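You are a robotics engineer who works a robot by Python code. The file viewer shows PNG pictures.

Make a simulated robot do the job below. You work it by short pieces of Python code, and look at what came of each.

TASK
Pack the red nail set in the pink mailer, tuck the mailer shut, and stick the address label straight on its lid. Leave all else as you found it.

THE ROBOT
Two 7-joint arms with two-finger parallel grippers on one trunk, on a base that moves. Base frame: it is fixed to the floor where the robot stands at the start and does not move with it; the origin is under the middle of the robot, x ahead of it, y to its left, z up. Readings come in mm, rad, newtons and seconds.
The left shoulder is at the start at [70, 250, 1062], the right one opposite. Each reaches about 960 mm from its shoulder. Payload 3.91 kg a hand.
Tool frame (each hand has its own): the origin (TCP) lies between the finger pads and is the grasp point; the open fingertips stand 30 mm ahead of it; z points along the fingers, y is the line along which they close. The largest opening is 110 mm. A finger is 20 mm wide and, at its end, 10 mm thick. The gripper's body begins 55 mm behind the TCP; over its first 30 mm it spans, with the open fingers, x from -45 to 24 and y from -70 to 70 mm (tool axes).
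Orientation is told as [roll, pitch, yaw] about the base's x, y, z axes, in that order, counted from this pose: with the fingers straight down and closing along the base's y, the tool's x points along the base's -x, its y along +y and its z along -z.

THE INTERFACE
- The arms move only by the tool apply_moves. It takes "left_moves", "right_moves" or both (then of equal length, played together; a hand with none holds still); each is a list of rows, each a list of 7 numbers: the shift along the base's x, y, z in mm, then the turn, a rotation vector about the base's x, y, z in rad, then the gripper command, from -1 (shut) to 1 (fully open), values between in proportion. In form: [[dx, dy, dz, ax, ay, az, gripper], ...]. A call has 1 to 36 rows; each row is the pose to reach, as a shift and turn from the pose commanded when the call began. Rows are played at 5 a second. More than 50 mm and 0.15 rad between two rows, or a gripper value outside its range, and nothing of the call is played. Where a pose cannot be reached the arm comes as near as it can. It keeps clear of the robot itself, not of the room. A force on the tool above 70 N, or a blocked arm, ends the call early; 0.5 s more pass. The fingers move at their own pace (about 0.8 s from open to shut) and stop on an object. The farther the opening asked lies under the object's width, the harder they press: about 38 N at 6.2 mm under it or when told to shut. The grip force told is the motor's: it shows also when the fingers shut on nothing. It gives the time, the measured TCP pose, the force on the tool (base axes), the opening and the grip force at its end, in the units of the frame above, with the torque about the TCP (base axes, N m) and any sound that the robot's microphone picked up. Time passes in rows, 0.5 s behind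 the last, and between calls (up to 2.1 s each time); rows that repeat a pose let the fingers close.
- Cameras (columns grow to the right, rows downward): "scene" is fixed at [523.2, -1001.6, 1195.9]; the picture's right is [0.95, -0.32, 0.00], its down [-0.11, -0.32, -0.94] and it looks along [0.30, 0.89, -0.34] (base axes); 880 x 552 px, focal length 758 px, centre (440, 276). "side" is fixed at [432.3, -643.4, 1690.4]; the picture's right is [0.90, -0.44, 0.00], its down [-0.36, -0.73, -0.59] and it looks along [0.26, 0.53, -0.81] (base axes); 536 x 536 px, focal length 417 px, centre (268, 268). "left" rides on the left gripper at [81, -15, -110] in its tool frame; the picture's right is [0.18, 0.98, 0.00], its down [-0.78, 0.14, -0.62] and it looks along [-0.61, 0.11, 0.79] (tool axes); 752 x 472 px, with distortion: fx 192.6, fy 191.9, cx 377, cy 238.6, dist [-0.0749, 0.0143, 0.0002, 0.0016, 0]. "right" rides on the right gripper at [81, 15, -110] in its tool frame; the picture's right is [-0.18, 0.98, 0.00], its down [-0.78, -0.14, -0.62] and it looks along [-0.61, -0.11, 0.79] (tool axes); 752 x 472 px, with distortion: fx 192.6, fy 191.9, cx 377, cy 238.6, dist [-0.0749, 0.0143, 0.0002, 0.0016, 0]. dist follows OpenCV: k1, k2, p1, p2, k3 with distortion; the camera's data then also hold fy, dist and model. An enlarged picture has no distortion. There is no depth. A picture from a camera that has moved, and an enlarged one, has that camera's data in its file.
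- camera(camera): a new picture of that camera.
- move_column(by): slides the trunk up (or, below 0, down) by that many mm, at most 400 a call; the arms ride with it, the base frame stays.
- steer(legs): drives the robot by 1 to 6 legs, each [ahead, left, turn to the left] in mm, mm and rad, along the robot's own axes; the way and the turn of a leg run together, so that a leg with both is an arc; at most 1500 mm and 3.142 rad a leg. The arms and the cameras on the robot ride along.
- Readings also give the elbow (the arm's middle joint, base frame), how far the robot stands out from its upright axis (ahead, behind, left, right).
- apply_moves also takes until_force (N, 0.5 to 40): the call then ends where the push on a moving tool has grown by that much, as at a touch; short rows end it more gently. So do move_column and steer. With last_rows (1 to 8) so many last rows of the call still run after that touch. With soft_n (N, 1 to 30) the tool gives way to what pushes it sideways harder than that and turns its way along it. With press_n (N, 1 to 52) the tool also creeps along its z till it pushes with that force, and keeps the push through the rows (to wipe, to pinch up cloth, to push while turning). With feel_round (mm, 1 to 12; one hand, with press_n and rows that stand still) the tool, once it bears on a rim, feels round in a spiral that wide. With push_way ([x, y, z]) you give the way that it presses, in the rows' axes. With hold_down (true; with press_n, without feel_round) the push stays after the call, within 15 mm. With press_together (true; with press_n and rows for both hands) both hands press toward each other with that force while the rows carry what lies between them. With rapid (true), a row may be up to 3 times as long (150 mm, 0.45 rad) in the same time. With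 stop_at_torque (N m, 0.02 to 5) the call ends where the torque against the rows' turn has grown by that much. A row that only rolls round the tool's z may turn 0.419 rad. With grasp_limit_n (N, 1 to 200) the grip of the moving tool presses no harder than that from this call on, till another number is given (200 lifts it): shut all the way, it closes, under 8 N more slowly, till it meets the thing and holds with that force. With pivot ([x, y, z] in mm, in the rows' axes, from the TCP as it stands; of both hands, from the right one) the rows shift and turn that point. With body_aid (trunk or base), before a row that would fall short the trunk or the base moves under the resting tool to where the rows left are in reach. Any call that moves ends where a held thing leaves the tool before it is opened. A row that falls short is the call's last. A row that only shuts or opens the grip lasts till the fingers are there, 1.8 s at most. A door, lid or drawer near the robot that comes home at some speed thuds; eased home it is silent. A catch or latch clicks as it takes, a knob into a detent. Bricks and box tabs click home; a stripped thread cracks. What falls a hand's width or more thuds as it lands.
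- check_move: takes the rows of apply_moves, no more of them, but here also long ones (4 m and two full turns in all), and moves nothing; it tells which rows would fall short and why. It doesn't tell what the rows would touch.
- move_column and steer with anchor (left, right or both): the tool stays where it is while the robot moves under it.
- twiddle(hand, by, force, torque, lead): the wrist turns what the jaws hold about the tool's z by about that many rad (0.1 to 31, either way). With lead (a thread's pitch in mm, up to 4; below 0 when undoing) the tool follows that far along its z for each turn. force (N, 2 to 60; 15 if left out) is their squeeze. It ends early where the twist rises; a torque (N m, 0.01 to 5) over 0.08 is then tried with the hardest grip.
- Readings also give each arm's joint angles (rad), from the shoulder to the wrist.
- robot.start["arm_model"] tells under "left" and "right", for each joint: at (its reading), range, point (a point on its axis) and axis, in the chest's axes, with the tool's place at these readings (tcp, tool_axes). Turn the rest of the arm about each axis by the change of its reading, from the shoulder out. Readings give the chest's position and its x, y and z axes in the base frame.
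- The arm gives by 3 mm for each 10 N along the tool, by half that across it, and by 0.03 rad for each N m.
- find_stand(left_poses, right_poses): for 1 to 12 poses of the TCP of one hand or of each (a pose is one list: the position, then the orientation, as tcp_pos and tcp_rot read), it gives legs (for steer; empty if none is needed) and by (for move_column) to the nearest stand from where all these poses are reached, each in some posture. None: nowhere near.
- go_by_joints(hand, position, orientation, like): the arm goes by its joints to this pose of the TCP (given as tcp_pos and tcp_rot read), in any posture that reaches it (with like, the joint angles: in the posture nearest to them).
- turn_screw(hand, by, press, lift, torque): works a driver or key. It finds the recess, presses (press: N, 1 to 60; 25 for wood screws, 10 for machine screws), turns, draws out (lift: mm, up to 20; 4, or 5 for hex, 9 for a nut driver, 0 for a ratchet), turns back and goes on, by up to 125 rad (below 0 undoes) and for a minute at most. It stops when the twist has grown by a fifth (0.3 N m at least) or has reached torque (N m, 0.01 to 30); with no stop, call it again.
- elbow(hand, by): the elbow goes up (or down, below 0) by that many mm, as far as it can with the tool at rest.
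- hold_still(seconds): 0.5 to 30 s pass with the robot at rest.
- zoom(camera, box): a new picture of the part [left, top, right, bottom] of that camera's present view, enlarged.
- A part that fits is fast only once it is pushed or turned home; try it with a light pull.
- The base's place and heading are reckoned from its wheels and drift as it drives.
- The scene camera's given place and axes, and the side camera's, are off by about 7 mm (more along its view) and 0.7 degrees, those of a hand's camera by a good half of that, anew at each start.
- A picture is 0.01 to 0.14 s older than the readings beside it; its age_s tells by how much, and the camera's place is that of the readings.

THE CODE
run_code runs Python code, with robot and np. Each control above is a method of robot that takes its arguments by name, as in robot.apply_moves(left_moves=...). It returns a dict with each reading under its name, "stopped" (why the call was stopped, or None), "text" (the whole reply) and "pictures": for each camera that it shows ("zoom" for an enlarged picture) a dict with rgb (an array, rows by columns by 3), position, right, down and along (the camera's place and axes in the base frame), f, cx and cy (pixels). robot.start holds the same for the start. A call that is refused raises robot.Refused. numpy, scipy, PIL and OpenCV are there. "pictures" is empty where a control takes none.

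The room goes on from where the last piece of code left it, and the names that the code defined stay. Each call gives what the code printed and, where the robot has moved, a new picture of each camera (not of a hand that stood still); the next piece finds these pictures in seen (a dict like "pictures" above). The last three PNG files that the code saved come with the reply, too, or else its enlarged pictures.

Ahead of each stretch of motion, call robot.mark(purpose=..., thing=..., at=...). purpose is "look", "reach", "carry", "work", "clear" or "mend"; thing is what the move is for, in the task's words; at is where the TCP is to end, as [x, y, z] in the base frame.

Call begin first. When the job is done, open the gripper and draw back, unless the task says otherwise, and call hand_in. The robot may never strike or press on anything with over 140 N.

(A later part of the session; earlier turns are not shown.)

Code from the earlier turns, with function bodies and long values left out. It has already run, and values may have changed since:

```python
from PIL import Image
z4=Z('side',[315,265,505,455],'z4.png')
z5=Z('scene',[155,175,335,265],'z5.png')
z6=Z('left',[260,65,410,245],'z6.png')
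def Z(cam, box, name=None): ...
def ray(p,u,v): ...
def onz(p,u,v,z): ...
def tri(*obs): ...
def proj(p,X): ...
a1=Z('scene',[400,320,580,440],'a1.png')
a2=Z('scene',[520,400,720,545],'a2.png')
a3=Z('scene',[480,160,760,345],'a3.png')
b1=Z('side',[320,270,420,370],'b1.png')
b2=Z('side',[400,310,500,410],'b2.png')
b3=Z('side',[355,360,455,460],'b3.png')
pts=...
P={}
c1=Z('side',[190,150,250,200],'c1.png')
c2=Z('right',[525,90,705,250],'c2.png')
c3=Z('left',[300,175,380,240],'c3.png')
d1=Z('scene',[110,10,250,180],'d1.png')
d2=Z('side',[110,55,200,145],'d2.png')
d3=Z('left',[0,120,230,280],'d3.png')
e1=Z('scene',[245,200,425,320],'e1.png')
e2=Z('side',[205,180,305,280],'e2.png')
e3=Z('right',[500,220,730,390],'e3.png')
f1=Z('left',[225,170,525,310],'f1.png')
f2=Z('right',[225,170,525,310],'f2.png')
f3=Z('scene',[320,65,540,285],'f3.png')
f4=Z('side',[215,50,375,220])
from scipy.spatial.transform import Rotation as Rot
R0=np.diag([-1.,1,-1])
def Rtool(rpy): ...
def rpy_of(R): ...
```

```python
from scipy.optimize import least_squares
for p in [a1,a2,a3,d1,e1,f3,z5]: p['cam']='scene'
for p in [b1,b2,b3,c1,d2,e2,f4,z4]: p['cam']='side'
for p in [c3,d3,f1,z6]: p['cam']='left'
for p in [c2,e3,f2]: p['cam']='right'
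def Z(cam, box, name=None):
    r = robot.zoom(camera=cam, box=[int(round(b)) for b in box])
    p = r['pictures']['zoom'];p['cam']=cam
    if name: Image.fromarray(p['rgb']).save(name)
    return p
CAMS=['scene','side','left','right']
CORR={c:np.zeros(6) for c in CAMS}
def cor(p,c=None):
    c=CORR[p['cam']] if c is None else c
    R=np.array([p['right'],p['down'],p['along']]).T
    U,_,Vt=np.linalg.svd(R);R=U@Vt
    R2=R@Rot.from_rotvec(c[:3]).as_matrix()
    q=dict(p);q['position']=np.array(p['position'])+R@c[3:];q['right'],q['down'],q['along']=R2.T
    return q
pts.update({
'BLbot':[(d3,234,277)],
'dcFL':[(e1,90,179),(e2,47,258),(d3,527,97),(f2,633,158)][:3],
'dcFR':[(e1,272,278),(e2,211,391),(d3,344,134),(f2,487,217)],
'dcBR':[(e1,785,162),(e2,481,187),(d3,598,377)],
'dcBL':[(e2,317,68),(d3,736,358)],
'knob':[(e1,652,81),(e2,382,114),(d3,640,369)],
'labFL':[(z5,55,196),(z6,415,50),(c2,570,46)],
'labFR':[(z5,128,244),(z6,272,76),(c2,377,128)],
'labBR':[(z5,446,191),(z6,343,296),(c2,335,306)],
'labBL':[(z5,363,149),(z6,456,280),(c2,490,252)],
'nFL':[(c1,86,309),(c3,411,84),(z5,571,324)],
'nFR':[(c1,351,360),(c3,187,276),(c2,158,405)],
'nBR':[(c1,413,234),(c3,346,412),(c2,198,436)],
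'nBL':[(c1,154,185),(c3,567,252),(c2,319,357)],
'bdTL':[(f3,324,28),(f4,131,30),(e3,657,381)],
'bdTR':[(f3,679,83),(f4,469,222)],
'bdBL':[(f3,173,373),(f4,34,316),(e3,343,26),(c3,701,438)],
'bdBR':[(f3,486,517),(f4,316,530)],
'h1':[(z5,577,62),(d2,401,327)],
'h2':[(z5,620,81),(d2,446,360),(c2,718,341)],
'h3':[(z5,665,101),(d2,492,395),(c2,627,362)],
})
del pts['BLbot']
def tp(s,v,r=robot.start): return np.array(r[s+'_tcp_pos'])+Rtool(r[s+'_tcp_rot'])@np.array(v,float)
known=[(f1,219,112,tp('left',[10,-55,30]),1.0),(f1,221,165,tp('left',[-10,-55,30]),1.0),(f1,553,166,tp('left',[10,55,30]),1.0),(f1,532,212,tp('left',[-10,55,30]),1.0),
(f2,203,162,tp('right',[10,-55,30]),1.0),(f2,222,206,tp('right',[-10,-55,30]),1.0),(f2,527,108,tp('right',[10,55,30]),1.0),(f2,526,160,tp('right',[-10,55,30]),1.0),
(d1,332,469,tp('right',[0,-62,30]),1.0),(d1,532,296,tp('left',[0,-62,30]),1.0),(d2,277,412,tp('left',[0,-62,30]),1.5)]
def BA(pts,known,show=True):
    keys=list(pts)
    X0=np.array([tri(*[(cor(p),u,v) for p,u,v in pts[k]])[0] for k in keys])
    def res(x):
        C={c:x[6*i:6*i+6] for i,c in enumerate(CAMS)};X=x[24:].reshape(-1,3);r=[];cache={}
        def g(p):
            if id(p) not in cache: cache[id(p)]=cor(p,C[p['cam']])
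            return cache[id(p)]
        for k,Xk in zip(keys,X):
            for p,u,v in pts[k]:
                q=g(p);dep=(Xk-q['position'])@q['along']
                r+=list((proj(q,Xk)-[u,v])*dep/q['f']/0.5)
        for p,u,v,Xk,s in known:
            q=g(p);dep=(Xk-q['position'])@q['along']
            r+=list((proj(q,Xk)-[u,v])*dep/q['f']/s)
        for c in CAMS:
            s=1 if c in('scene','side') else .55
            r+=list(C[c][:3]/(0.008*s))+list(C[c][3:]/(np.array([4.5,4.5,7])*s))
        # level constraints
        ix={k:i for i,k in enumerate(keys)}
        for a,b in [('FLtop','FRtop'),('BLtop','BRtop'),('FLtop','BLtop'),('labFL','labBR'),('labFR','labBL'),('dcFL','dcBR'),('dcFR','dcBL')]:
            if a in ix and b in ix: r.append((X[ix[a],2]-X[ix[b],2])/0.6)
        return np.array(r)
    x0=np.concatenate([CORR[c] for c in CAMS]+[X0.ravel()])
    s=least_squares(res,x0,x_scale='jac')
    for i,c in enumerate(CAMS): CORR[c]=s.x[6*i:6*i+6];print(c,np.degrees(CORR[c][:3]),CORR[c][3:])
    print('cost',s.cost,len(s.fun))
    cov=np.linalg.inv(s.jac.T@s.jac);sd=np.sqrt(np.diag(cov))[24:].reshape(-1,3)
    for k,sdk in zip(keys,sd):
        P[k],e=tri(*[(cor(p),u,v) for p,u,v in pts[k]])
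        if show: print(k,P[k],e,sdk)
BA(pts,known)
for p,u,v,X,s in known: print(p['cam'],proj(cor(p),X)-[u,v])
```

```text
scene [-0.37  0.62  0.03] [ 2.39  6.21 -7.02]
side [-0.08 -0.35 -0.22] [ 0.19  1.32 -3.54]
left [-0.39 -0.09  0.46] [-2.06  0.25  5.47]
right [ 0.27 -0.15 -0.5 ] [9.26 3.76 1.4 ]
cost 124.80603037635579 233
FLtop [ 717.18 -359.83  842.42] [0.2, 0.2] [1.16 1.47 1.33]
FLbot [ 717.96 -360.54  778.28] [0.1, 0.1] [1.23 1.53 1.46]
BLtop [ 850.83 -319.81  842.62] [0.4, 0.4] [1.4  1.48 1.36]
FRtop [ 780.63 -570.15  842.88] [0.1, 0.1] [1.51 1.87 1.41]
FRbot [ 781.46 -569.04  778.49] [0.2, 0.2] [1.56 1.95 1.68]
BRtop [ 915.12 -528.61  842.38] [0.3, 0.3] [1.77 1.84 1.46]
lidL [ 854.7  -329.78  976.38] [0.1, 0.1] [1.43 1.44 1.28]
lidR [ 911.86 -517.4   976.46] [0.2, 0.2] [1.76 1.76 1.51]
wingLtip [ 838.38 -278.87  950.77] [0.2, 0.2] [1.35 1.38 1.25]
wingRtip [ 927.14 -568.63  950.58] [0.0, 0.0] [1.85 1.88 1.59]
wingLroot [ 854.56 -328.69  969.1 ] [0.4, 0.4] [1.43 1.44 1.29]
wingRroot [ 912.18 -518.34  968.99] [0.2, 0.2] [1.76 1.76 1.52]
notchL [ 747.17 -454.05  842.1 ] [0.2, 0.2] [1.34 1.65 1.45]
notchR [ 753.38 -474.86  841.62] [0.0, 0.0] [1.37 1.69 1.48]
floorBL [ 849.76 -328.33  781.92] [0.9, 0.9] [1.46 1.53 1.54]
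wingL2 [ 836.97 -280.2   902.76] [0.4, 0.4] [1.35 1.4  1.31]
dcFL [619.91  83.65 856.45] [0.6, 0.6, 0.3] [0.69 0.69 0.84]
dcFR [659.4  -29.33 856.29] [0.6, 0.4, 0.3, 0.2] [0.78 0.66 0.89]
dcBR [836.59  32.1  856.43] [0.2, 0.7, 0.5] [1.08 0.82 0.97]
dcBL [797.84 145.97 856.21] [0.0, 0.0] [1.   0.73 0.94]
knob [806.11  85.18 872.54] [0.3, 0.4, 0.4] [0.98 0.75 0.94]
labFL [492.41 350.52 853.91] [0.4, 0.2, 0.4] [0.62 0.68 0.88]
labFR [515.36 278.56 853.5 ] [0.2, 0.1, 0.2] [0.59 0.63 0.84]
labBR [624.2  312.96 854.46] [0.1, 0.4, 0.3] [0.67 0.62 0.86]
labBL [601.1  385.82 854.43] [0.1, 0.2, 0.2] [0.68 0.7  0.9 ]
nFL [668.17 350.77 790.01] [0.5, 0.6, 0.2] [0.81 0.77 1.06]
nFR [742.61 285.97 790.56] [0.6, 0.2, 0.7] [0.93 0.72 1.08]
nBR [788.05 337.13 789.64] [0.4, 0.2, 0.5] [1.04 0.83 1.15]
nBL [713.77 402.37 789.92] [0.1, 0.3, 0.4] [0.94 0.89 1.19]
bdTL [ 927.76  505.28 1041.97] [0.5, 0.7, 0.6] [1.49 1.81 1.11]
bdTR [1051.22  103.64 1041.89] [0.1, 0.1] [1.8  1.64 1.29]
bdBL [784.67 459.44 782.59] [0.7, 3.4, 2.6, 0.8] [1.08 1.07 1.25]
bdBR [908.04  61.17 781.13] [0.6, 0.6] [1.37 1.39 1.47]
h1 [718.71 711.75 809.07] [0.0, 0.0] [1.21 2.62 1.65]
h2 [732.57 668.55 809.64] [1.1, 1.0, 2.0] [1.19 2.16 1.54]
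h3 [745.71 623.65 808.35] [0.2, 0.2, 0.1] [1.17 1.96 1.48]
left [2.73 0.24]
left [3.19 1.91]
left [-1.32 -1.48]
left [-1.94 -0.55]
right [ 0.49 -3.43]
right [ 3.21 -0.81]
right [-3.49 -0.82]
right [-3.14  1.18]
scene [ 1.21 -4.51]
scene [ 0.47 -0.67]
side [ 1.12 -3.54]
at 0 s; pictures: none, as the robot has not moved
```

```python
pts['bdBL']=[(f3,173,373),(e3,343,26),(c3,701,438)]
pts['h2']=pts['h2'][:2]
BA(pts,known,show=False)
S0={k:dict(v,cam=k) for k,v in robot.start['pictures'].items()}
ang=np.arctan2(*( (P['BLtop']+P['BRtop']-P['FLtop']-P['FRtop'])[[1,0]]));ang2=np.arctan2(*((P['FLtop']+P['BLtop']-P['FRtop']-P['BRtop'])[[1,0]]))-np.pi/2
print(np.degrees([ang,ang2]))
A=ang2
RB=Rot.from_euler('z',A).as_matrix()
OB=(P['BLtop']+P['BRtop'])/2;OB[2]=0
toB=lambda X:(np.array(X)-OB)@RB
uv=lambda X:np.array(X)@RB
print('OB',OB,uv(OB))
for k in P: print(k,P[k],toB(P[k]),uv(P[k]))
r=cor(S0['right'])
for n,(u,v),z in [('wood',(192,281),778),('wood2',(0,168),778),('wood3',(123,320),778),('edge',(660,66),778),('edge',(400,178),778),('leg',(270,190),0),('leg',(222,221),0),('leg',(462,101),0),('basefront',(378,58),250)]:
    print(n,onz(r,u,v,z),uv(onz(r,u,v,z)))
s=cor(S0['side'])
for n,(u,v),z in [('board2 bot',(536,397),780),('board2 bot',(490,368),780),('blue',(460,403),790),('blue',(493,406),790),('blue',(502,455),790),('blue',(467,453),790),('tray',(356,259),778),('tray',(401,226),800)]:
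    print(n,toB(onz(s,u,v,z)))
for n,p,(u,v) in [('dispBR',z6,(329,336)),('dispBL',z6,(494,314)),('dispFR',z6,(264,157)),('dispFL',z6,(472,117)),('barR',z6,(270,137)),('barL',z6,(449,107))]:
    print(n,uv(onz(cor(p),u,v,851)))
print(proj(r,[523,-1001,1196]),proj(r,[523,-1001,0]))
g1=Z('right',[0,0,330,330],'g1.png')
g2=Z('side',[0,250,400,536],'g2.png')
g3=Z('side',[60,0,200,140],'g3.png')
```

```text
scene [-0.45  0.67  0.02] [ 0.48  4.01 -5.22]
side [ 0.01 -0.36 -0.23] [-0.35  2.3  -1.9 ]
left [-0.33 -0.16  0.45] [-1.64  0.39  5.88]
right [ 0.37  0.05 -0.42] [8.33 3.81 3.04]
cost 48.79128648250275 229
[16.93 16.92]
OB [ 881.69 -423.19    0.  ] [ 720.32 -661.52    0.  ]
FLtop [ 716.27 -359.07  843.74] [-139.59  109.49  843.74] [ 580.73 -552.02  843.74]
FLbot [ 717.14 -359.62  779.59] [-138.92  108.72  779.59] [ 581.4  -552.8   779.59]
BLtop [ 849.7  -319.04  843.77] [ -0.29 108.95 843.77] [ 720.03 -552.56  843.77]
FRtop [ 779.46 -568.77  844.35] [-140.18 -109.52  844.35] [ 580.14 -771.03  844.35]
FRbot [ 780.43 -567.54  779.88] [-138.9  -108.62  779.88] [ 581.43 -770.14  779.88]
BRtop [ 913.69 -527.34  843.73] [   0.29 -108.95  843.73] [ 720.62 -770.47  843.73]
lidL [ 853.3  -329.29  977.45] [  0.17  98.09 977.45] [ 720.5  -563.42  977.45]
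lidR [ 910.09 -516.43  977.77] [  0.02 -97.47 977.77] [ 720.35 -758.98  977.77]
wingLtip [ 837.14 -278.42  951.79] [ -0.48 151.46 951.79] [ 719.84 -510.05  951.79]
wingRtip [ 925.35 -567.44  951.96] [  -0.22 -150.71  951.96] [ 720.1  -812.23  951.96]
wingLroot [ 853.18 -328.2   970.17] [  0.37  99.18 970.17] [ 720.7  -562.34  970.17]
wingRroot [ 910.43 -517.35  970.31] [  0.08 -98.45 970.31] [ 720.4  -759.96  970.31]
notchL [ 746.12 -453.04  843.53] [-138.39   10.91  843.53] [ 581.93 -650.61  843.53]
notchR [ 752.31 -473.78  843.06] [-138.51  -10.74  843.06] [ 581.82 -672.26  843.06]
floorBL [ 848.74 -327.39  783.06] [ -3.64 101.24 783.06] [ 716.68 -560.27  783.06]
wingL2 [ 835.8  -279.64  903.83] [ -2.12 150.69 903.83] [ 718.2  -510.83  903.83]
dcFL [619.58  84.11 856.95] [-103.09  561.62  856.95] [617.23 -99.89 856.95]
dcFR [658.87 -28.97 856.85] [-98.43 442.01 856.85] [ 621.9  -219.51  856.85]
dcBR [835.86  32.61 856.98] [ 88.84 449.41 856.98] [ 809.16 -212.11  856.98]
dcBL [797.15 146.41 856.85] [ 84.93 569.54 856.85] [805.25 -91.98 856.85]
knob [805.48  85.65 873.01] [ 75.2  508.99 873.01] [ 795.53 -152.52  873.01]
labFL [492.48 350.68 854.05] [-147.08  853.66  854.05] [573.24 192.14 854.05]
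labFR [515.39 278.67 853.64] [-146.13  778.09  853.64] [574.19 116.57 853.64]
labBR [624.09 313.03 854.61] [-32.14 779.32 854.61] [688.19 117.81 854.61]
labBL [601.05 385.9  854.59] [-32.97 855.75 854.59] [687.35 194.23 854.59]
nFL [667.88 350.92 790.46] [ 20.78 802.83 790.46] [741.11 141.31 790.46]
nFR [741.99 286.07 791.34] [ 72.81 719.21 791.34] [793.13  57.69 791.34]
nBR [787.27 337.12 790.56] [130.98 754.87 790.56] [851.31  93.35 790.56]
nBL [713.1  402.18 791.05] [ 78.97 838.7  791.05] [799.29 177.18 791.05]
bdTL [ 927.48  505.6  1042.07] [ 314.17  875.24 1042.07] [1034.5   213.72 1042.07]
bdTR [1050.44  104.44 1041.96] [ 315.03  455.66 1041.96] [1035.35 -205.86 1041.96]
bdBL [784.42 458.53 781.83] [163.6  871.85 781.83] [883.93 210.33 781.83]
bdBR [907.56  62.27 781.38] [166.06 456.91 781.38] [ 886.38 -204.61  781.38]
h1 [719.24 716.25 807.47] [ 176.26 1137.38  807.47] [896.59 475.87 807.47]
h2 [732.84 672.49 807.17] [ 176.54 1091.56  807.17] [896.86 430.04 807.17]
h3 [746.19 626.66 807.62] [ 175.97 1043.83  807.62] [896.29 382.32 807.62]
wood [ 793.71 -796.64  778.  ] [ 527.44 -993.19  778.  ]
wood2 [ 391.53 -900.48  778.  ] [ 112.45 -975.46  778.  ]
wood3 [  990.07 -1379.06   778.  ] [  545.75 -1607.54   778.  ]
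edge [447.99 378.89 778.  ] [538.88 232.08 778.  ]
edge [567.23 -55.05 778.  ] [ 526.64 -217.78  778.  ]
leg [ 785.29 -868.65    0.  ] [  498.43 -1059.63     0.  ]
leg [  941.85 -1370.85     0.  ] [  502.02 -1585.65     0.  ]
leg [502.03 343.77   0.  ] [580.36 182.74   0.  ]
basefront [296.01 -57.02 250.  ] [ 266.6  -140.72  250.  ]
board2 bot [ 146.41 -250.04  780.  ]
board2 bot [ 133.11 -146.36  780.  ]
blue [   6.52 -143.5   790.  ]
blue [  52.92 -195.06  790.  ]
blue [ -23.19 -258.45  790.  ]
blue [ -71.53 -208.8   790.  ]
tray [150.47 267.84 778.  ]
tray [319.57 249.49 800.  ]
dispBR [716.04  97.59 851.  ]
dispBL [714.56 215.95 851.  ]
dispFR [607.56  96.73 851.  ]
dispFL [603.89 216.63 851.  ]
barR [599.   103.96 851.  ]
barL [598.07 204.97 851.  ]
[-20540.41   5334.84] [230.6  154.41]
at 0 s; pictures: g1.png, g2.png, g3.png
```

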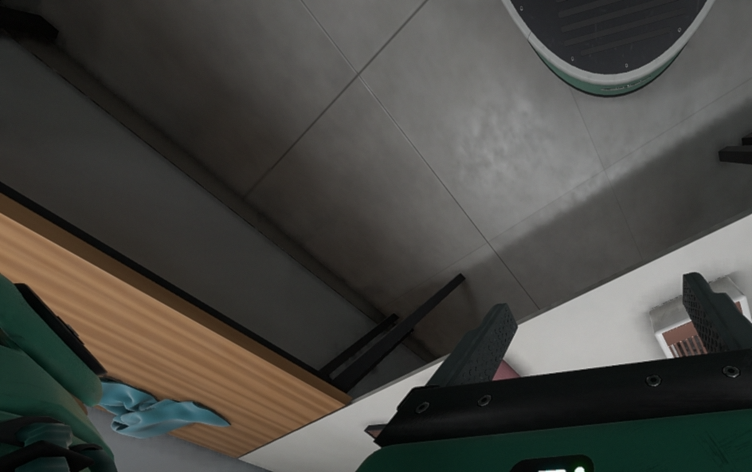

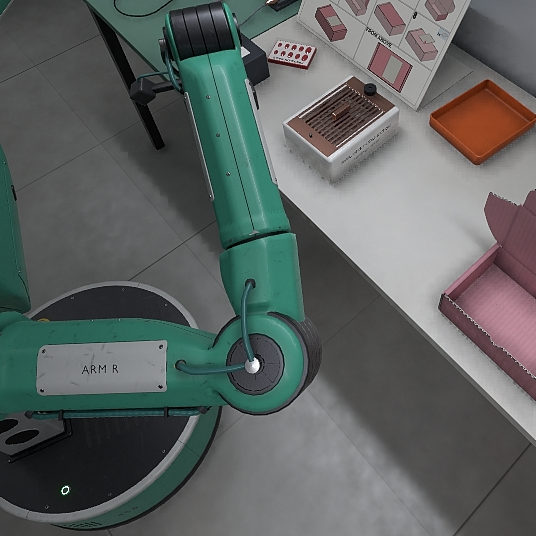

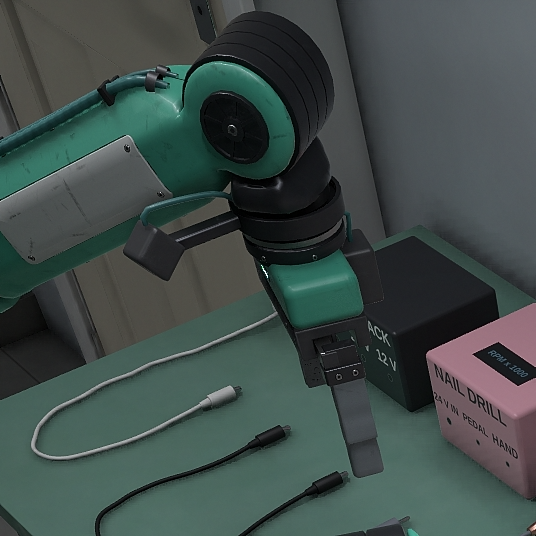

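```python
def onplane(p,u,v,X0,n):
    o,d=ray(p,u,v);return o+d*((np.array(X0)-o)@n)/(d@n)
R=Rtool(robot.start['left_tcp_rot']);t=np.array(robot.start['left_tcp_pos'])
L=cor(S0['left'])
for n,(u,v),x in [('g',(150,410),24),('g',(588,425),24),('g',(218,305),24),('g',(540,333),24),('rail',(243,253),20),('rail',(525,285),20)]:
    print(n,(onplane(L,u,v,t+R[:,0]*x,R[:,0])-t)@R)
for n,(u,v),x in [('f',(219,112),10),('f',(190,110),9),('f',(157,149),10),('f',(128,152),10),('f',(45,250),11),('f',(10,255),12),('f',(553,166),10),('f',(577,170),9),('f',(607,214),10),('f',(630,224),10),('f',(700,335),11)]:
    print(n,(onplane(cor(f1),u,v,t+R[:,0]*x,R[:,0])-t)@R)
for n,o in [('screw1',[(d1,506,139),(d2,229,258)]),('screw2',[(d1,530,138),(d2,254,252)]),('step',[(d1,549,237),(d2,290,351)]),('dark',[(d1,598,108),(d2,299,138)]),('dark',[(d1,593,41),(d2,285,58)]),('fbase',[(d1,543,149),(d2,271,260)])]:
    X,e=tri(*[(cor(p),u,v) for p,u,v in o]);print(n,(X-t)@R,e)
print('flap outline')
for (u,v) in [(174,183),(178,90),(183,60),(195,42),(213,34),(235,35),(570,120),(600,132),(625,160),(636,190),(623,335)]:
    print(toB(onplane(cor(a3),u,v,OB+RB[:,0]*-2,RB[:,0])))
print('wing outline')
for (u,v) in [(262,380),(277,394),(310,409),(352,420),(395,425),(443,425),(501,374),(388,246)]:
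    print(toB(onplane(cor(b2),u,v,OB+RB[:,0]*-2.5,RB[:,0])))
for n,p,(u,v) in [('wall in R',b3,(300,358)),('wall in R',b3,(503,120)),('wall in L',b1,(75,461)),('wall in L',b1,(285,268)),('front in',b3,(200,274)),('front out',b3,(195,279))]:
    print(n,toB(onz(cor(p),u,v,843.5)))
print(uv(onz(s,503,490,780)))
print('set top',tri((cor(c1),150,168),(cor(c3),570,262)),tri((cor(c1),411,216),(cor(c3),342,428)),tri((cor(c1),353,384),(cor(c2),147,398)))
h1=Z('side',[436,400,536,536],'h1.png')
h2=Z('scene',[640,250,780,430],'h2.png')
```

```text
g [  24.    -50.34 -100.64]
g [  24.    46.7 -101.3]
g [ 24.   -51.36 -77.91]
g [ 24.    50.44 -78.09]
rail [ 20.   -58.09 -53.25]
rail [ 20.    64.53 -52.72]
f [ 10.   -55.46  29.76]
f [  9.   -64.44  30.01]
f [ 10.   -64.12   2.62]
f [ 10.  -70.   -0.9]
f [ 11.   -68.32 -40.55]
f [ 12.   -72.19 -43.87]
f [10.   55.17 28.94]
f [ 9.   64.96 30.8 ]
f [10.   64.18  3.41]
f [10.   69.88 -0.22]
f [ 11.    66.44 -42.24]
screw1 [  5.76 -68.22 -47.87] [0.2, 0.2]
screw2 [ -5.33 -68.65 -48.07] [0.7, 0.7]
step [-10.24 -67.07   0.76] [0.4, 0.4]
dark [-44.23 -11.51 -59.04] [0.4, 0.4]
dark [-45.39 -10.01 -92.67] [0.2, 0.2]
fbase [-11.3  -68.44 -42.64] [0.5, 0.5]
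flap outline
[ -2.    91.65 978.65]
[  -2.     91.84 1011.07]
[  -2.     90.1  1021.68]
[  -2.     84.76 1028.76]
[  -2.     76.46 1032.95]
[  -2.     66.27 1034.46]
[  -2.    -67.45 1034.6 ]
[  -2.    -77.81 1033.4 ]
[  -2.    -86.93 1027.49]
[  -2.    -91.58 1020.06]
[ -2.   -93.05 978.3 ]
wing outline
[ -2.5  -98.34 848.06]
[  -2.5  -105.46  847.07]
[  -2.5  -117.13  854.15]
[  -2.5 -129.6  867.5]
[  -2.5  -140.36  884.08]
[  -2.5  -150.51  904.69]
[  -2.5  -150.22  953.18]
[ -2.5  -98.42 972.56]
wall in R [-135.07 -100.47  843.5 ]
wall in R [  -2.67 -100.19  843.5 ]
wall in L [-134.96  102.34  843.5 ]
wall in L [ -2.51 101.02 843.5 ]
front in [-137.43  -56.85  843.5 ]
front out [-140.29  -56.72  843.5 ]
[ 645.49 -955.74  780.  ]
set top (array([712.83, 403.27, 798.18]), [0.3, 0.3]) (array([787.5 , 337.06, 799.21]), [0.1, 0.1]) (array([742.21, 285.75, 779.42]), [0.5, 0.5])
at 0 s; pictures: h1.png, h2.png
```

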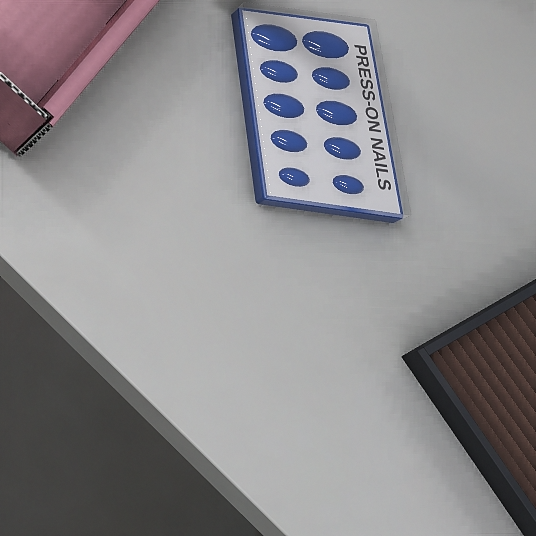

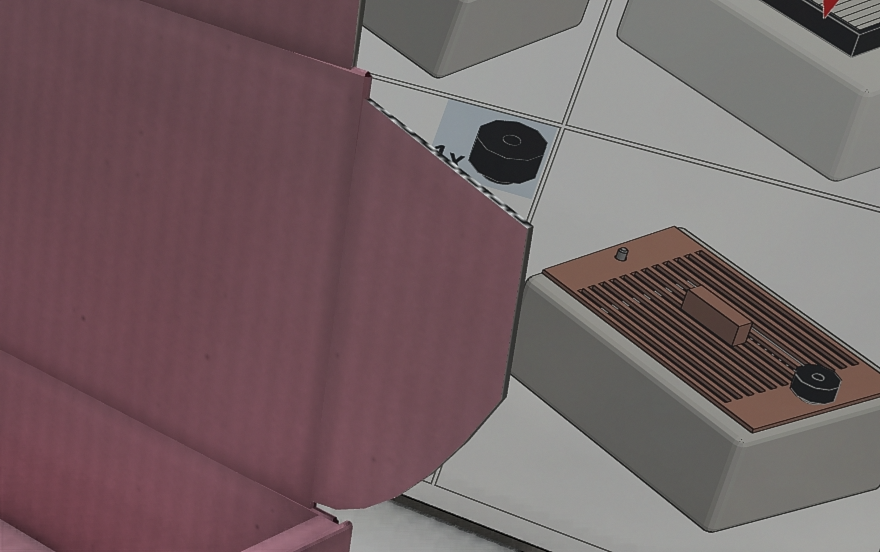

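```python
from scipy.spatial.transform import Slerp
from scipy.interpolate import PchipInterpolator
AM=robot.start['arm_model'];rad=np.radians
def fk(s,q):
    m=AM[s];R=np.eye(3);t=np.zeros(3);ax=[];pt=[]
    for i in range(7):
        a=np.array(m['axis'][i]);a=a/np.linalg.norm(a);p=np.array(m['point'][i])
        ax.append(R@a);pt.append(R@p+t)
        Ri=Rot.from_rotvec(a*(q[i]-m['at'][i])).as_matrix()
        t=R@(p-Ri@p)+t;R=R@Ri
    return R@np.array(m['tcp'])+t,R@np.array(m['tool_axes']).T,np.array(ax),np.array(pt)
def ik(s,q,p,R,it=30):
    q=np.array(q,float);rg=np.array(AM[s]['range']);mid=rg.mean(1);hw=(rg[:,1]-rg[:,0])/2
    for k in range(it):
        t,Rc,ax,pt=fk(s,q)
        e=np.r_[(p-t)/300,Rot.from_matrix(R@Rc.T).as_rotvec()]
        J=np.vstack([np.cross(ax,t-pt).T/300,ax.T])
        Jp=J.T@np.linalg.inv(J@J.T+1e-4*np.eye(6))
        x=(q-mid)/hw
        q=np.clip(q+Jp@e+((np.eye(7)-Jp@J)@(-0.02*x**7) if k<it-5 else 0),rg[:,0],rg[:,1])
    return q,np.linalg.norm(e)
def ori(z,x):
    z=np.array(z,float);z/=np.linalg.norm(z);x=np.array(x,float);x=x-z*(x@z);x/=np.linalg.norm(x)
    return np.array([x,np.cross(z,x),z]).T
def sim(s,q,way,C,RC):
    t,R,_,_=fk(s,q)
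    for n,p,Rw in way:
        p2=RC.T@(p-C);R2=RC.T@Rw;sl=Slerp([0,1],Rot.from_matrix([R,R2]));worst=0
        for a in np.linspace(0,1,11)[1:]:
            q,e=ik(s,q,t+(p2-t)*a,sl(a).as_matrix(),12);worst=max(worst,e)
        t,R=p2,R2
        print(s,n,q,round(worst,3),'elbow',uv(RC@fk(s,q)[3][3]+C).round())
    return q
fromB=lambda X:RB@np.array(X,float)+OB
def tipB(X,R): return fromB(np.array(X,float)-30*R[:,2]),RB@R
def wingR(sg,gam,tilt=20):
    g=rad(gam);tl=rad(tilt)
    return ori([np.sin(g)*np.cos(tl),-sg*np.cos(g)*np.cos(tl),-np.sin(tl)],[0,0,-1])
def flapR(psi): return ori([0,1,0],[-np.sin(rad(psi)),0,np.cos(rad(psi))])
Rpick=Rtool([0,rad(-15),rad(48.75)])
setc=(P['nFL']+P['nFR']+P['nBR']+P['nBL'])/4
tip_pick=np.r_[setc[:2]-5*np.array([np.cos(rad(48.75)),np.sin(rad(48.75))]),786.0]
tcp_pick=tip_pick-30*Rpick[:,2];print(setc,tcp_pick)
C0=np.array(robot.start['chest position'])
ql=sim('left',robot.start['left_joint angles'],[('pick',tcp_pick,Rpick),('lift',np.array([600,200,980.]),Rtool([0,rad(-15),0]))],C0,np.eye(3))
for u0,v0,zc in [(50,-520,1063),(30,-480,1063)]:
    C=RB@[u0+5,v0,zc];print(u0,v0)
    sim('left',ql,[('box',*tipB([-77,0,789],Rtool([0,rad(-15),0]))),('up',*tipB([-100,30,900],Rtool([0,rad(-30),0]))),('wing',*tipB([0,98,905],wingR(1,60))),('wing2',*tipB([-28,64,905],wingR(1,60))),
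      ('lab',*tipB([-135,816,854],ori([1,0,0],[0,-1,0]))),('lab2',*tipB([-115,0,860],ori([1,0,-.15],[0,-1,0])))],C,RB)
    sim('left',ql,[('wing2',*tipB([-28,64,905],wingR(1,60))),('labB',*tipB([-135,816,854],ori([1,0,0],[0,1,0]))),('labB2',*tipB([-115,0,860],ori([1,0,-.15],[0,1,0])))],C,RB)
    sim('right',robot.start['right_joint angles'],[('f0',*tipB([0,-68,1017],flapR(0))),('f70',*tipB([-37,-68,990],flapR(70))),('f145',*tipB([-23,-68,945],flapR(145))),('wing',*tipB([0,-98,905],wingR(-1,60))),('wing2',*tipB([-28,-64,905],wingR(-1,60))),('down',*tipB([-60,0,845],Rtool([0,0,0])))],C,RB)
```

```text
[727.56 344.07 790.85] [719.14 334.48 814.98]
left pick [ 1.42  0.73 -1.5   1.37  1.21 -1.5   1.51] 0.0 elbow [ 508.  370. 1020.]
left lift [ 1.67  0.77 -1.44  1.86  1.47 -1.62  1.08] 0.0 elbow [ 503.  386. 1097.]
50 -520
left box [ 1.5  -0.02 -1.65  1.42  1.25 -1.46  1.47] 0.0 elbow [ 519. -299. 1034.]
left up [ 1.7   0.07 -1.64  1.73  1.17 -1.54  1.67] 0.0 elbow [ 518. -262. 1116.]
left wing [ 1.57  0.48 -1.8   1.94  0.2  -0.91  1.58] 0.0 elbow [ 484. -103. 1060.]
left wing2 [ 1.52  0.41 -1.75  1.97  0.19 -1.03  1.56] 0.0 elbow [ 495. -129. 1043.]
left lab [ 0.93  1.74 -1.64  1.72 -1.57 -0.71  3.  ] 1.753 elbow [  83.  127. 1091.]
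left lab2 [ 0.65 -0.07 -1.29  1.83 -0.75 -1.61  2.71] 1.351 elbow [ 367. -319.  752.]
left wing2 [ 1.37  0.42 -1.59  1.97  0.19 -1.06  1.39] 0.0 elbow [ 486. -125.  992.]
left labB [ 1.44  1.76 -2.04  1.72 -1.7  -0.6   1.62] 0.0 elbow [  61.  125. 1063.]
left labB2 [ 1.17 -0.04 -1.71  1.83 -0.25 -1.89  0.07] 0.0 elbow [ 488. -305.  907.]
right f0 [ 1.11  0.85 -0.93  1.35 -0.43  1.22 -1.36] 0.0 elbow [  373. -1061.   952.]
right f70 [ 0.85  0.83 -0.63  1.49 -0.62  1.23 -2.48] 0.0 elbow [  343. -1058.   892.]
right f145 [ 0.72  0.08  0.38  1.4  -1.56  1.96 -3.  ] 0.529 elbow [ 398. -810.  777.]
right wing [ 0.68  1.02 -0.7   2.04 -2.35  0.64 -2.71] 0.56 elbow [  272. -1105.   901.]
right wing2 [ 0.71  1.02 -0.78  2.14 -2.51  0.69 -2.52] 0.0 elbow [  277. -1104.   904.]
right down [ 1.25  0.53 -1.12  1.66 -1.83  1.87 -2.11] 0.0 elbow [ 461. -956.  961.]
30 -480
left box [ 1.49 -0.13 -1.64  1.23  1.26 -1.44  1.4 ] 0.0 elbow [ 493. -304. 1033.]
left up [ 1.69 -0.03 -1.63  1.57  1.17 -1.52  1.62] 0.0 elbow [ 497. -262. 1113.]
left wing [ 1.57  0.37 -1.8   1.82  0.22 -0.9   1.58] 0.0 elbow [ 480. -104. 1062.]
left wing2 [ 1.53  0.3  -1.75  1.85  0.22 -1.01  1.56] 0.0 elbow [ 488. -130. 1045.]
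left lab [ 1.11  1.7  -1.76  1.8  -1.46 -0.65  3.  ] 1.561 elbow [  69.  168. 1076.]
left lab2 [ 0.61 -0.19 -1.21  1.68 -0.81 -1.51  2.68] 1.143 elbow [ 330. -325.  749.]
left wing2 [ 1.39  0.32 -1.6   1.85  0.21 -1.04  1.39] 0.0 elbow [ 481. -125.  996.]
left labB [ 1.43  1.72 -2.03  1.79 -1.51 -0.6   1.41] 0.0 elbow [  58.  167. 1061.]
left labB2 [ 1.17 -0.12 -1.69  1.68 -0.24 -1.82  0.06] 0.0 elbow [ 464. -299.  909.]
right f0 [ 1.15  0.84 -0.95  1.2  -0.41  1.33 -1.4 ] 0.0 elbow [  360. -1018.   961.]
right f70 [ 0.91  0.84 -0.66  1.35 -0.58  1.33 -2.53] 0.0 elbow [  329. -1020.   906.]
right f145 [ 0.79  0.14  0.41  1.26 -1.56  2.   -3.  ] 0.589 elbow [ 394. -794.  798.]
right wing [ 0.75  1.1  -0.78  1.95 -2.18  0.52 -2.82] 0.625 elbow [  245. -1080.   931.]
right wing2 [ 0.79  1.11 -0.87  2.06 -2.39  0.56 -2.58] 0.0 elbow [  247. -1083.   939.]
right down [ 1.31  0.6  -1.19  1.61 -1.78  1.81 -2.2 ] 0.0 elbow [ 432. -941.  983.]
at 0 s; pictures: none, as the robot has not moved
```

```python
ST=dict(robot.start);GR={'left':110.,'right':110.}
def pose(s): return np.array(ST[s+'_tcp_pos'],float),Rtool(ST[s+'_tcp_rot'])
CMD={s:pose(s) for s in('left','right')}
def upd(r,show=True):
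    for k,v in r.items():
        if k!='pictures': ST[k]=v
    if show: print(r['text'])
    return r
def plan(left=None,right=None,v=36,w=0.13,base='meas',lin=False,hold=0,minrows=2):
    W={s:x for s,x in(('left',left),('right',right)) if x}
    n=len(next(iter(W.values())));S={};seg=np.zeros(n)
    for s,x in W.items():
        p0,R0_=pose(s) if base=='meas' else CMD[s]
        ps=np.array([p0]+[a[0] for a in x]);Rs=Rot.from_matrix([R0_]+[a[1] for a in x]);g=[GR[s]]
        for a in x: g.append(a[2] if len(a)>2 and a[2] is not None else g[-1])
        S[s]=(ps,Rs,np.array(g,float))
        seg=np.maximum(seg,np.maximum.reduce([np.linalg.norm(np.diff(ps,axis=0),axis=1)/v,(Rs[1:]*Rs[:-1].inv()).magnitude()/w,np.abs(np.diff(g))/26]))
    T=np.r_[0,np.cumsum(np.maximum(seg,1e-3))]
    N=max(minrows,int(np.ceil(T[-1]+1.2)))
    while True:
        sp=np.minimum(1,np.minimum((np.arange(N)+1)/2.4,(N-np.arange(N))/2.4));tt=np.minimum(np.cumsum(sp)/sp.sum()*T[-1],T[-1])
        out={};ok=True
        for s,(ps,Rs,g) in S.items():
            pp=np.array([np.interp(tt,T,ps[:,i]) for i in range(3)]).T if lin or n==1 else PchipInterpolator(T,ps@RB)(tt)@RB.T
            RR=Slerp(T,Rs)(tt);gg=np.interp(tt,T,g)
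            rows=np.c_[pp-ps[0],(RR*Rs[0].inv()).as_rotvec(),np.clip(gg/55-1,-1,1)]
            Ra=Rot.concatenate([Rs[0],RR])
            if np.linalg.norm(np.diff(np.vstack([ps[0],pp]),axis=0),axis=1).max()>49 or (Ra[1:]*Ra[:-1].inv()).magnitude().max()>0.147: ok=False
            out[s+'_moves']=rows.tolist()+[rows[-1].tolist()]*hold
        if ok: break
        N+=1
    return out,{s:(S[s][0][-1],S[s][1][-1].as_matrix(),S[s][2][-1]) for s in S}
def go(left=None,right=None,v=36,w=0.13,base='meas',lin=False,hold=0,minrows=2,check=False,show=True,**kw):
    out,end=plan(left,right,v,w,base,lin,hold,minrows)
    print('rows',len(next(iter(out.values()))))
    if check: print(robot.check_move(**out)['text']);return
    r=upd(robot.apply_moves(**out,**kw),show)
    for s,(p,R,g) in end.items():
        GR[s]=g;CMD[s]=pose(s) if r['stopped'] else (p,R)
        print(s,'err',pose(s)[0]-p,np.degrees(Rot.from_matrix(pose(s)[1]@R.T).as_rotvec()),'stopped',r['stopped'])
    return r
def mark(pu,th,at): robot.mark(purpose=pu,thing=th,at=[round(float(a),1) for a in at])
pre=tcp_pick+[0,0,50]
way=[(pre+[-25,12,70],Rtool([0,rad(-15),rad(42)])),(pre,Rpick)]
go(left=way,check=True)
mark('reach','red nail set',tcp_pick)
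go(left=way)
k1=Z('left',[260,130,500,290],'k1.png')
```

```text
rows 10
every row is in reach
rows 10
time_s: 3.2
left_tcp_pos: [717.6, 334.8, 868.7]
left_tcp_rot: [0.004, -0.259, 0.849]
left_contact_force: [0.6, 0.7, 0.4]
left_moment: [-0.03, -0.02, -0.02]
left_grip_width: 110.0
left_gripper_force: 0.0
left_joint angles: [1.499, 0.745, -1.475, 1.403, 1.251, -1.592, 1.497]
left_elbow: [377.9, 509.6, 1040.2]
right_tcp_pos: [491.0, -96.4, 1066.8]
right_tcp_rot: [-0.003, 0.0, -0.001]
right_contact_force: [0.1, -0.4, -0.5]
right_moment: [0.01, 0.02, 0.0]
right_grip_width: 110.0
right_gripper_force: 0.0
right_joint angles: [1.672, 0.51, -1.15, 1.887, -1.326, 1.984, -1.695]
right_elbow: [425.2, -426.8, 1107.6]
left joints allow a turn about the tool's z of: [4.538, -1.571]
trunk travel left (down, up): [-497.0, 443.0]
robot x, y, heading: [-0.8, 2.8, 0.0]
stands out: [778.0, 290.0, 583.0, 507.0]
chest position: [5.0, 0.9, 1063.4]
chest axes: [[1.0, 0.0, -0.0043], [0.0, 1.0, -0.0006], [0.0043, 0.0006, 1.0]]
left err [-1.54  0.32  3.72] [ 0.03  0.27 -0.05] stopped None
at 3 s; pictures: scene, left, side, k1.png
```

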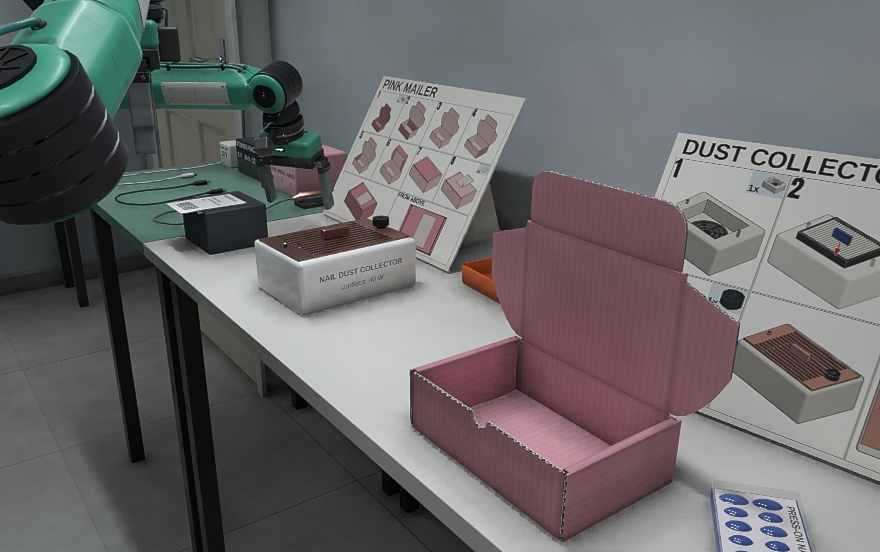

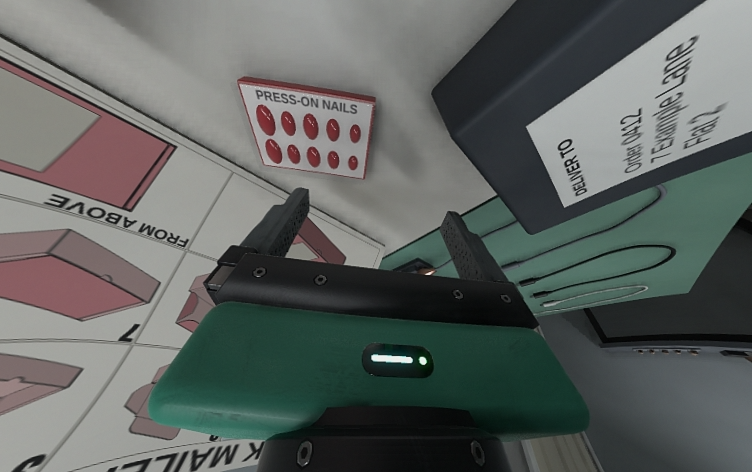

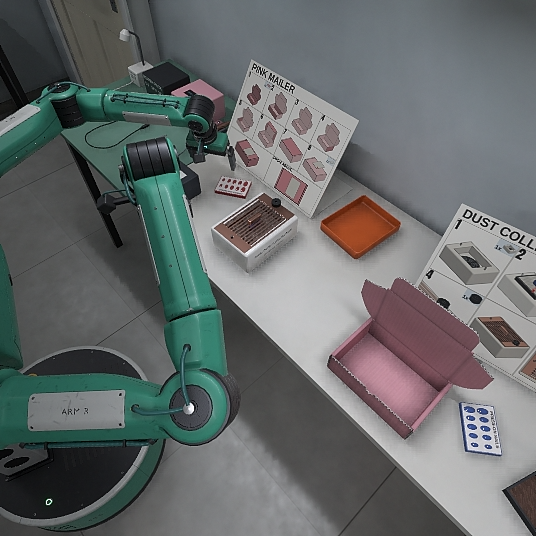

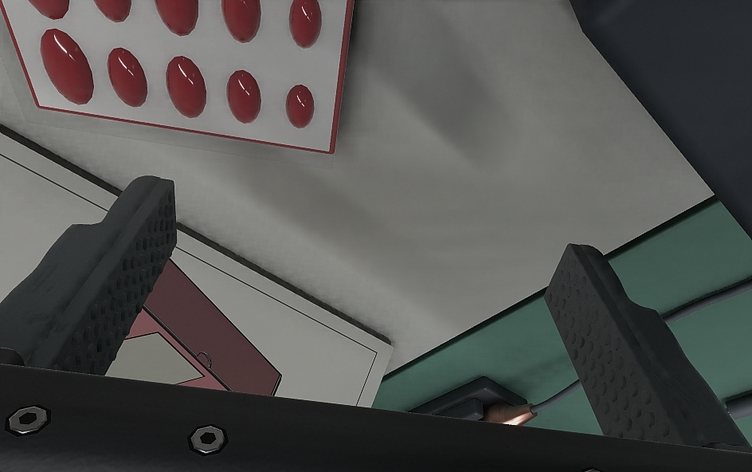

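```python
r=robot.camera(camera='left');print(r['text'],r.keys())
k1=Z('left',[210,60,410,200],'k1.png')
k2=Z('left',[420,0,752,250],'k2.png')
k3=Z('scene',[240,130,360,225],'k3.png')
for k in ['nFL','nFR','nBR','nBL']: print(k,proj(cor(k1),P[k]))
for k in ['labBR','labBL']: print(k,proj(cor(k2),P[k]))
print(k1['position'],seen['left']['position'])
```

```text
taken dict_keys(['stopped', 'text', 'taken', 'pictures'])
nFL [791.66 336.34]
nFR [451.16 274.6 ]
nBR [457.79 462.34]
nBL [715.1  502.25]
labBR [280.95 234.49]
labBL [348.64 387.65]
[660.  245.3 955.3] [660.  245.3 955.3]
at 3 s; pictures: k1.png, k2.png, k3.png
```

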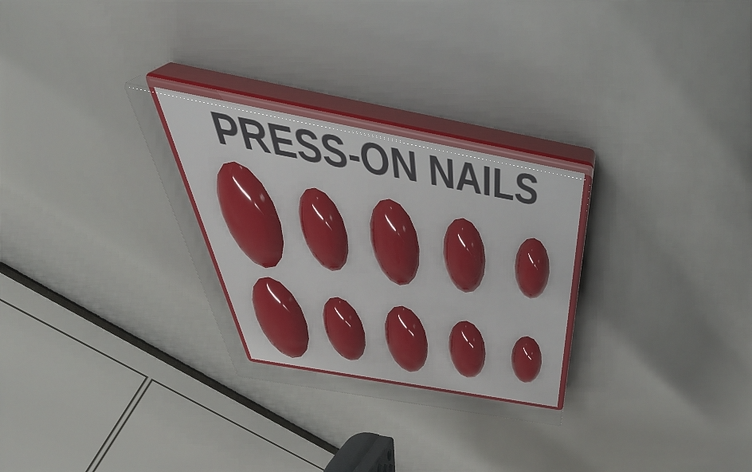

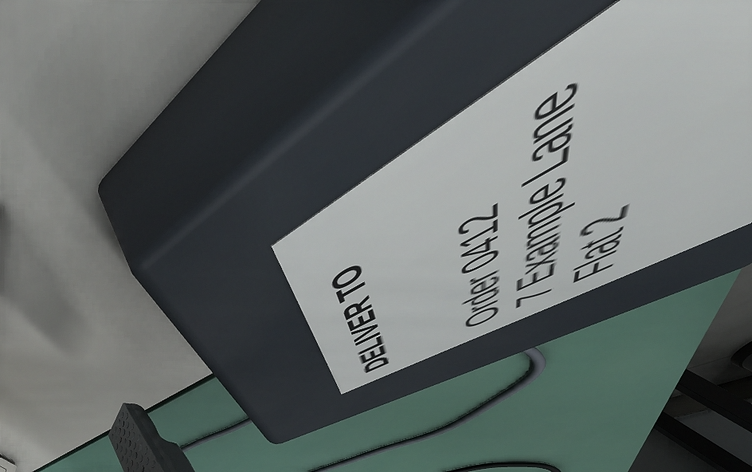

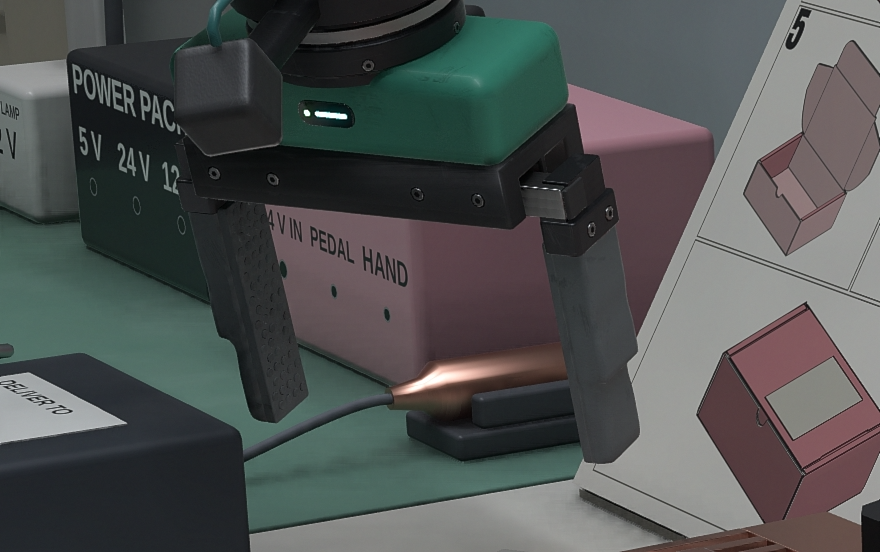

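```python
m1=Z('side',[205,160,265,215],'m1.png')
N={}
for k,(u,v) in {'nFR':(147,75),'nFL':(593,165),'nBL':(563,409),'nBR':(250,361)}.items():
    N[k]=onz(cor(k1),u,v,790.8);print(k,N[k],uv(N[k]),N[k]-P[k],proj(cor(m1),N[k]))
for k,(u,v) in {'labBR':(271,246),'labBL':(342,394)}.items(): print(k,onz(cor(k2),u,v,854.6)-P[k])
a=robot.start['pictures']['side']['rgb'].astype(int);b=robot.camera(camera='side')['pictures']['side']['rgb'].astype(int)
Image.fromarray(np.clip(np.abs(a-b)*3,0,255).astype('uint8')).save('diff.png')
for v in ([10,55,30],[-10,55,30],[10,-65,30],[-10,-65,30]): print(v,proj(cor(k3),tp('left',v,ST)))
```

```text
nFR [770.56 220.29 790.8 ] [801.32 -13.55 790.8 ] [ 28.57 -65.78  -0.54] [367.09 343.8 ]
nFL [695.37 284.99 790.8 ] [748.22  70.23 790.8 ] [ 27.49 -65.93   0.34] [ 92.32 291.85]
nBL [740.25 337.51 790.8 ] [806.45 107.41 790.8 ] [ 27.15 -64.66  -0.25] [155.82 160.85]
nBR [816.01 272.86 790.8 ] [860.1   23.51 790.8 ] [ 28.75 -64.26   0.24] [424.53 209.15]
labBR [ 2.07  1.89 -0.01]
labBL [1.55 2.79 0.01]
[10, 55, 30] [279.37 418.51]
[-10, 55, 30] [312.77 388.67]
[10, -65, 30] [611.87 459.14]
[-10, -65, 30] [642.64 427.92]
at 3 s; pictures: m1.png, diff.png
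```

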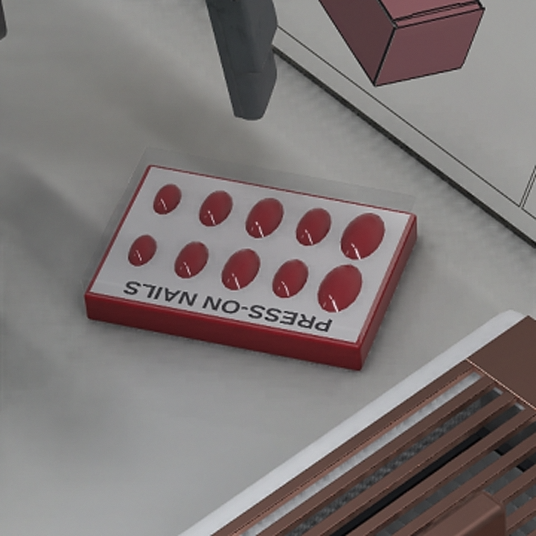

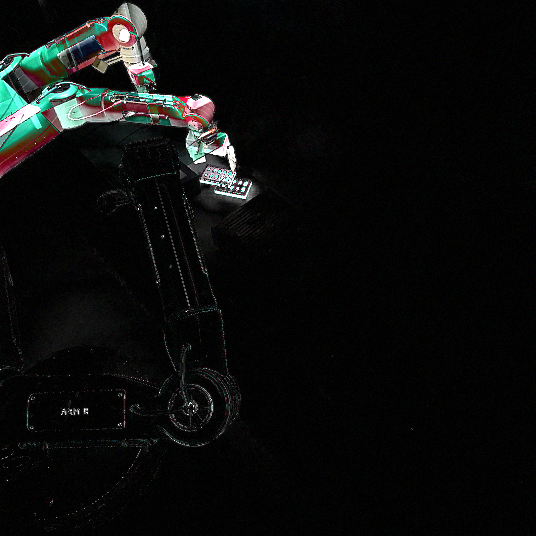

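```python
setc=np.array([754.7,279.0,790.8])
Rpick=Rtool([0,rad(-15),rad(49.2)])
tip_pick=np.r_[setc[:2]-5*np.array([np.cos(rad(49.2)),np.sin(rad(49.2))]),786.0]
tcp_pick=tip_pick-30*Rpick[:,2]
mark('reach','red nail set',tcp_pick)
go(left=[(tcp_pick+[0,0,30],Rpick),(tcp_pick,Rpick)],v=16,base='cmd')
k1=Z('left',[260,110,500,290],'k1.png')
m1=Z('side',[195,150,275,225],'m1.png')
```

```text
rows 8
time_s: 5.3
left_tcp_pos: [745.0, 267.7, 816.6]
left_tcp_rot: [-0.002, -0.259, 0.86]
left_contact_force: [0.4, -0.1, -0.1]
left_moment: [-0.01, 0.01, 0.02]
left_grip_width: 110.0
left_gripper_force: 0.0
left_joint angles: [1.442, 0.583, -1.503, 1.281, 1.206, -1.531, 1.566]
left_elbow: [412.8, 454.5, 1014.9]
right_tcp_pos: [491.0, -96.6, 1066.8]
right_tcp_rot: [-0.003, 0.0, -0.001]
right_contact_force: [-0.2, 0.5, 0.3]
right_moment: [-0.01, 0.01, 0.0]
right_grip_width: 110.0
right_gripper_force: 0.1
right_joint angles: [1.674, 0.51, -1.15, 1.887, -1.326, 1.986, -1.695]
right_elbow: [423.1, -429.4, 1105.0]
left joints allow a turn about the tool's z of: [4.538, -2.443]
trunk travel left (down, up): [-497.0, 443.0]
robot x, y, heading: [-0.8, 2.8, 0.0]
stands out: [806.0, 290.0, 530.0, 507.0]
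chest position: [5.3, 1.2, 1062.2]
chest axes: [[1.0, 0.0, -0.0045], [0.0, 1.0, -0.0004], [0.0045, 0.0004, 1.0]]
left err [-1.36 -1.64  1.62] [-0.19  0.02  0.04] stopped None
at 5 s; pictures: scene, left, side, k1.png, m1.png
```

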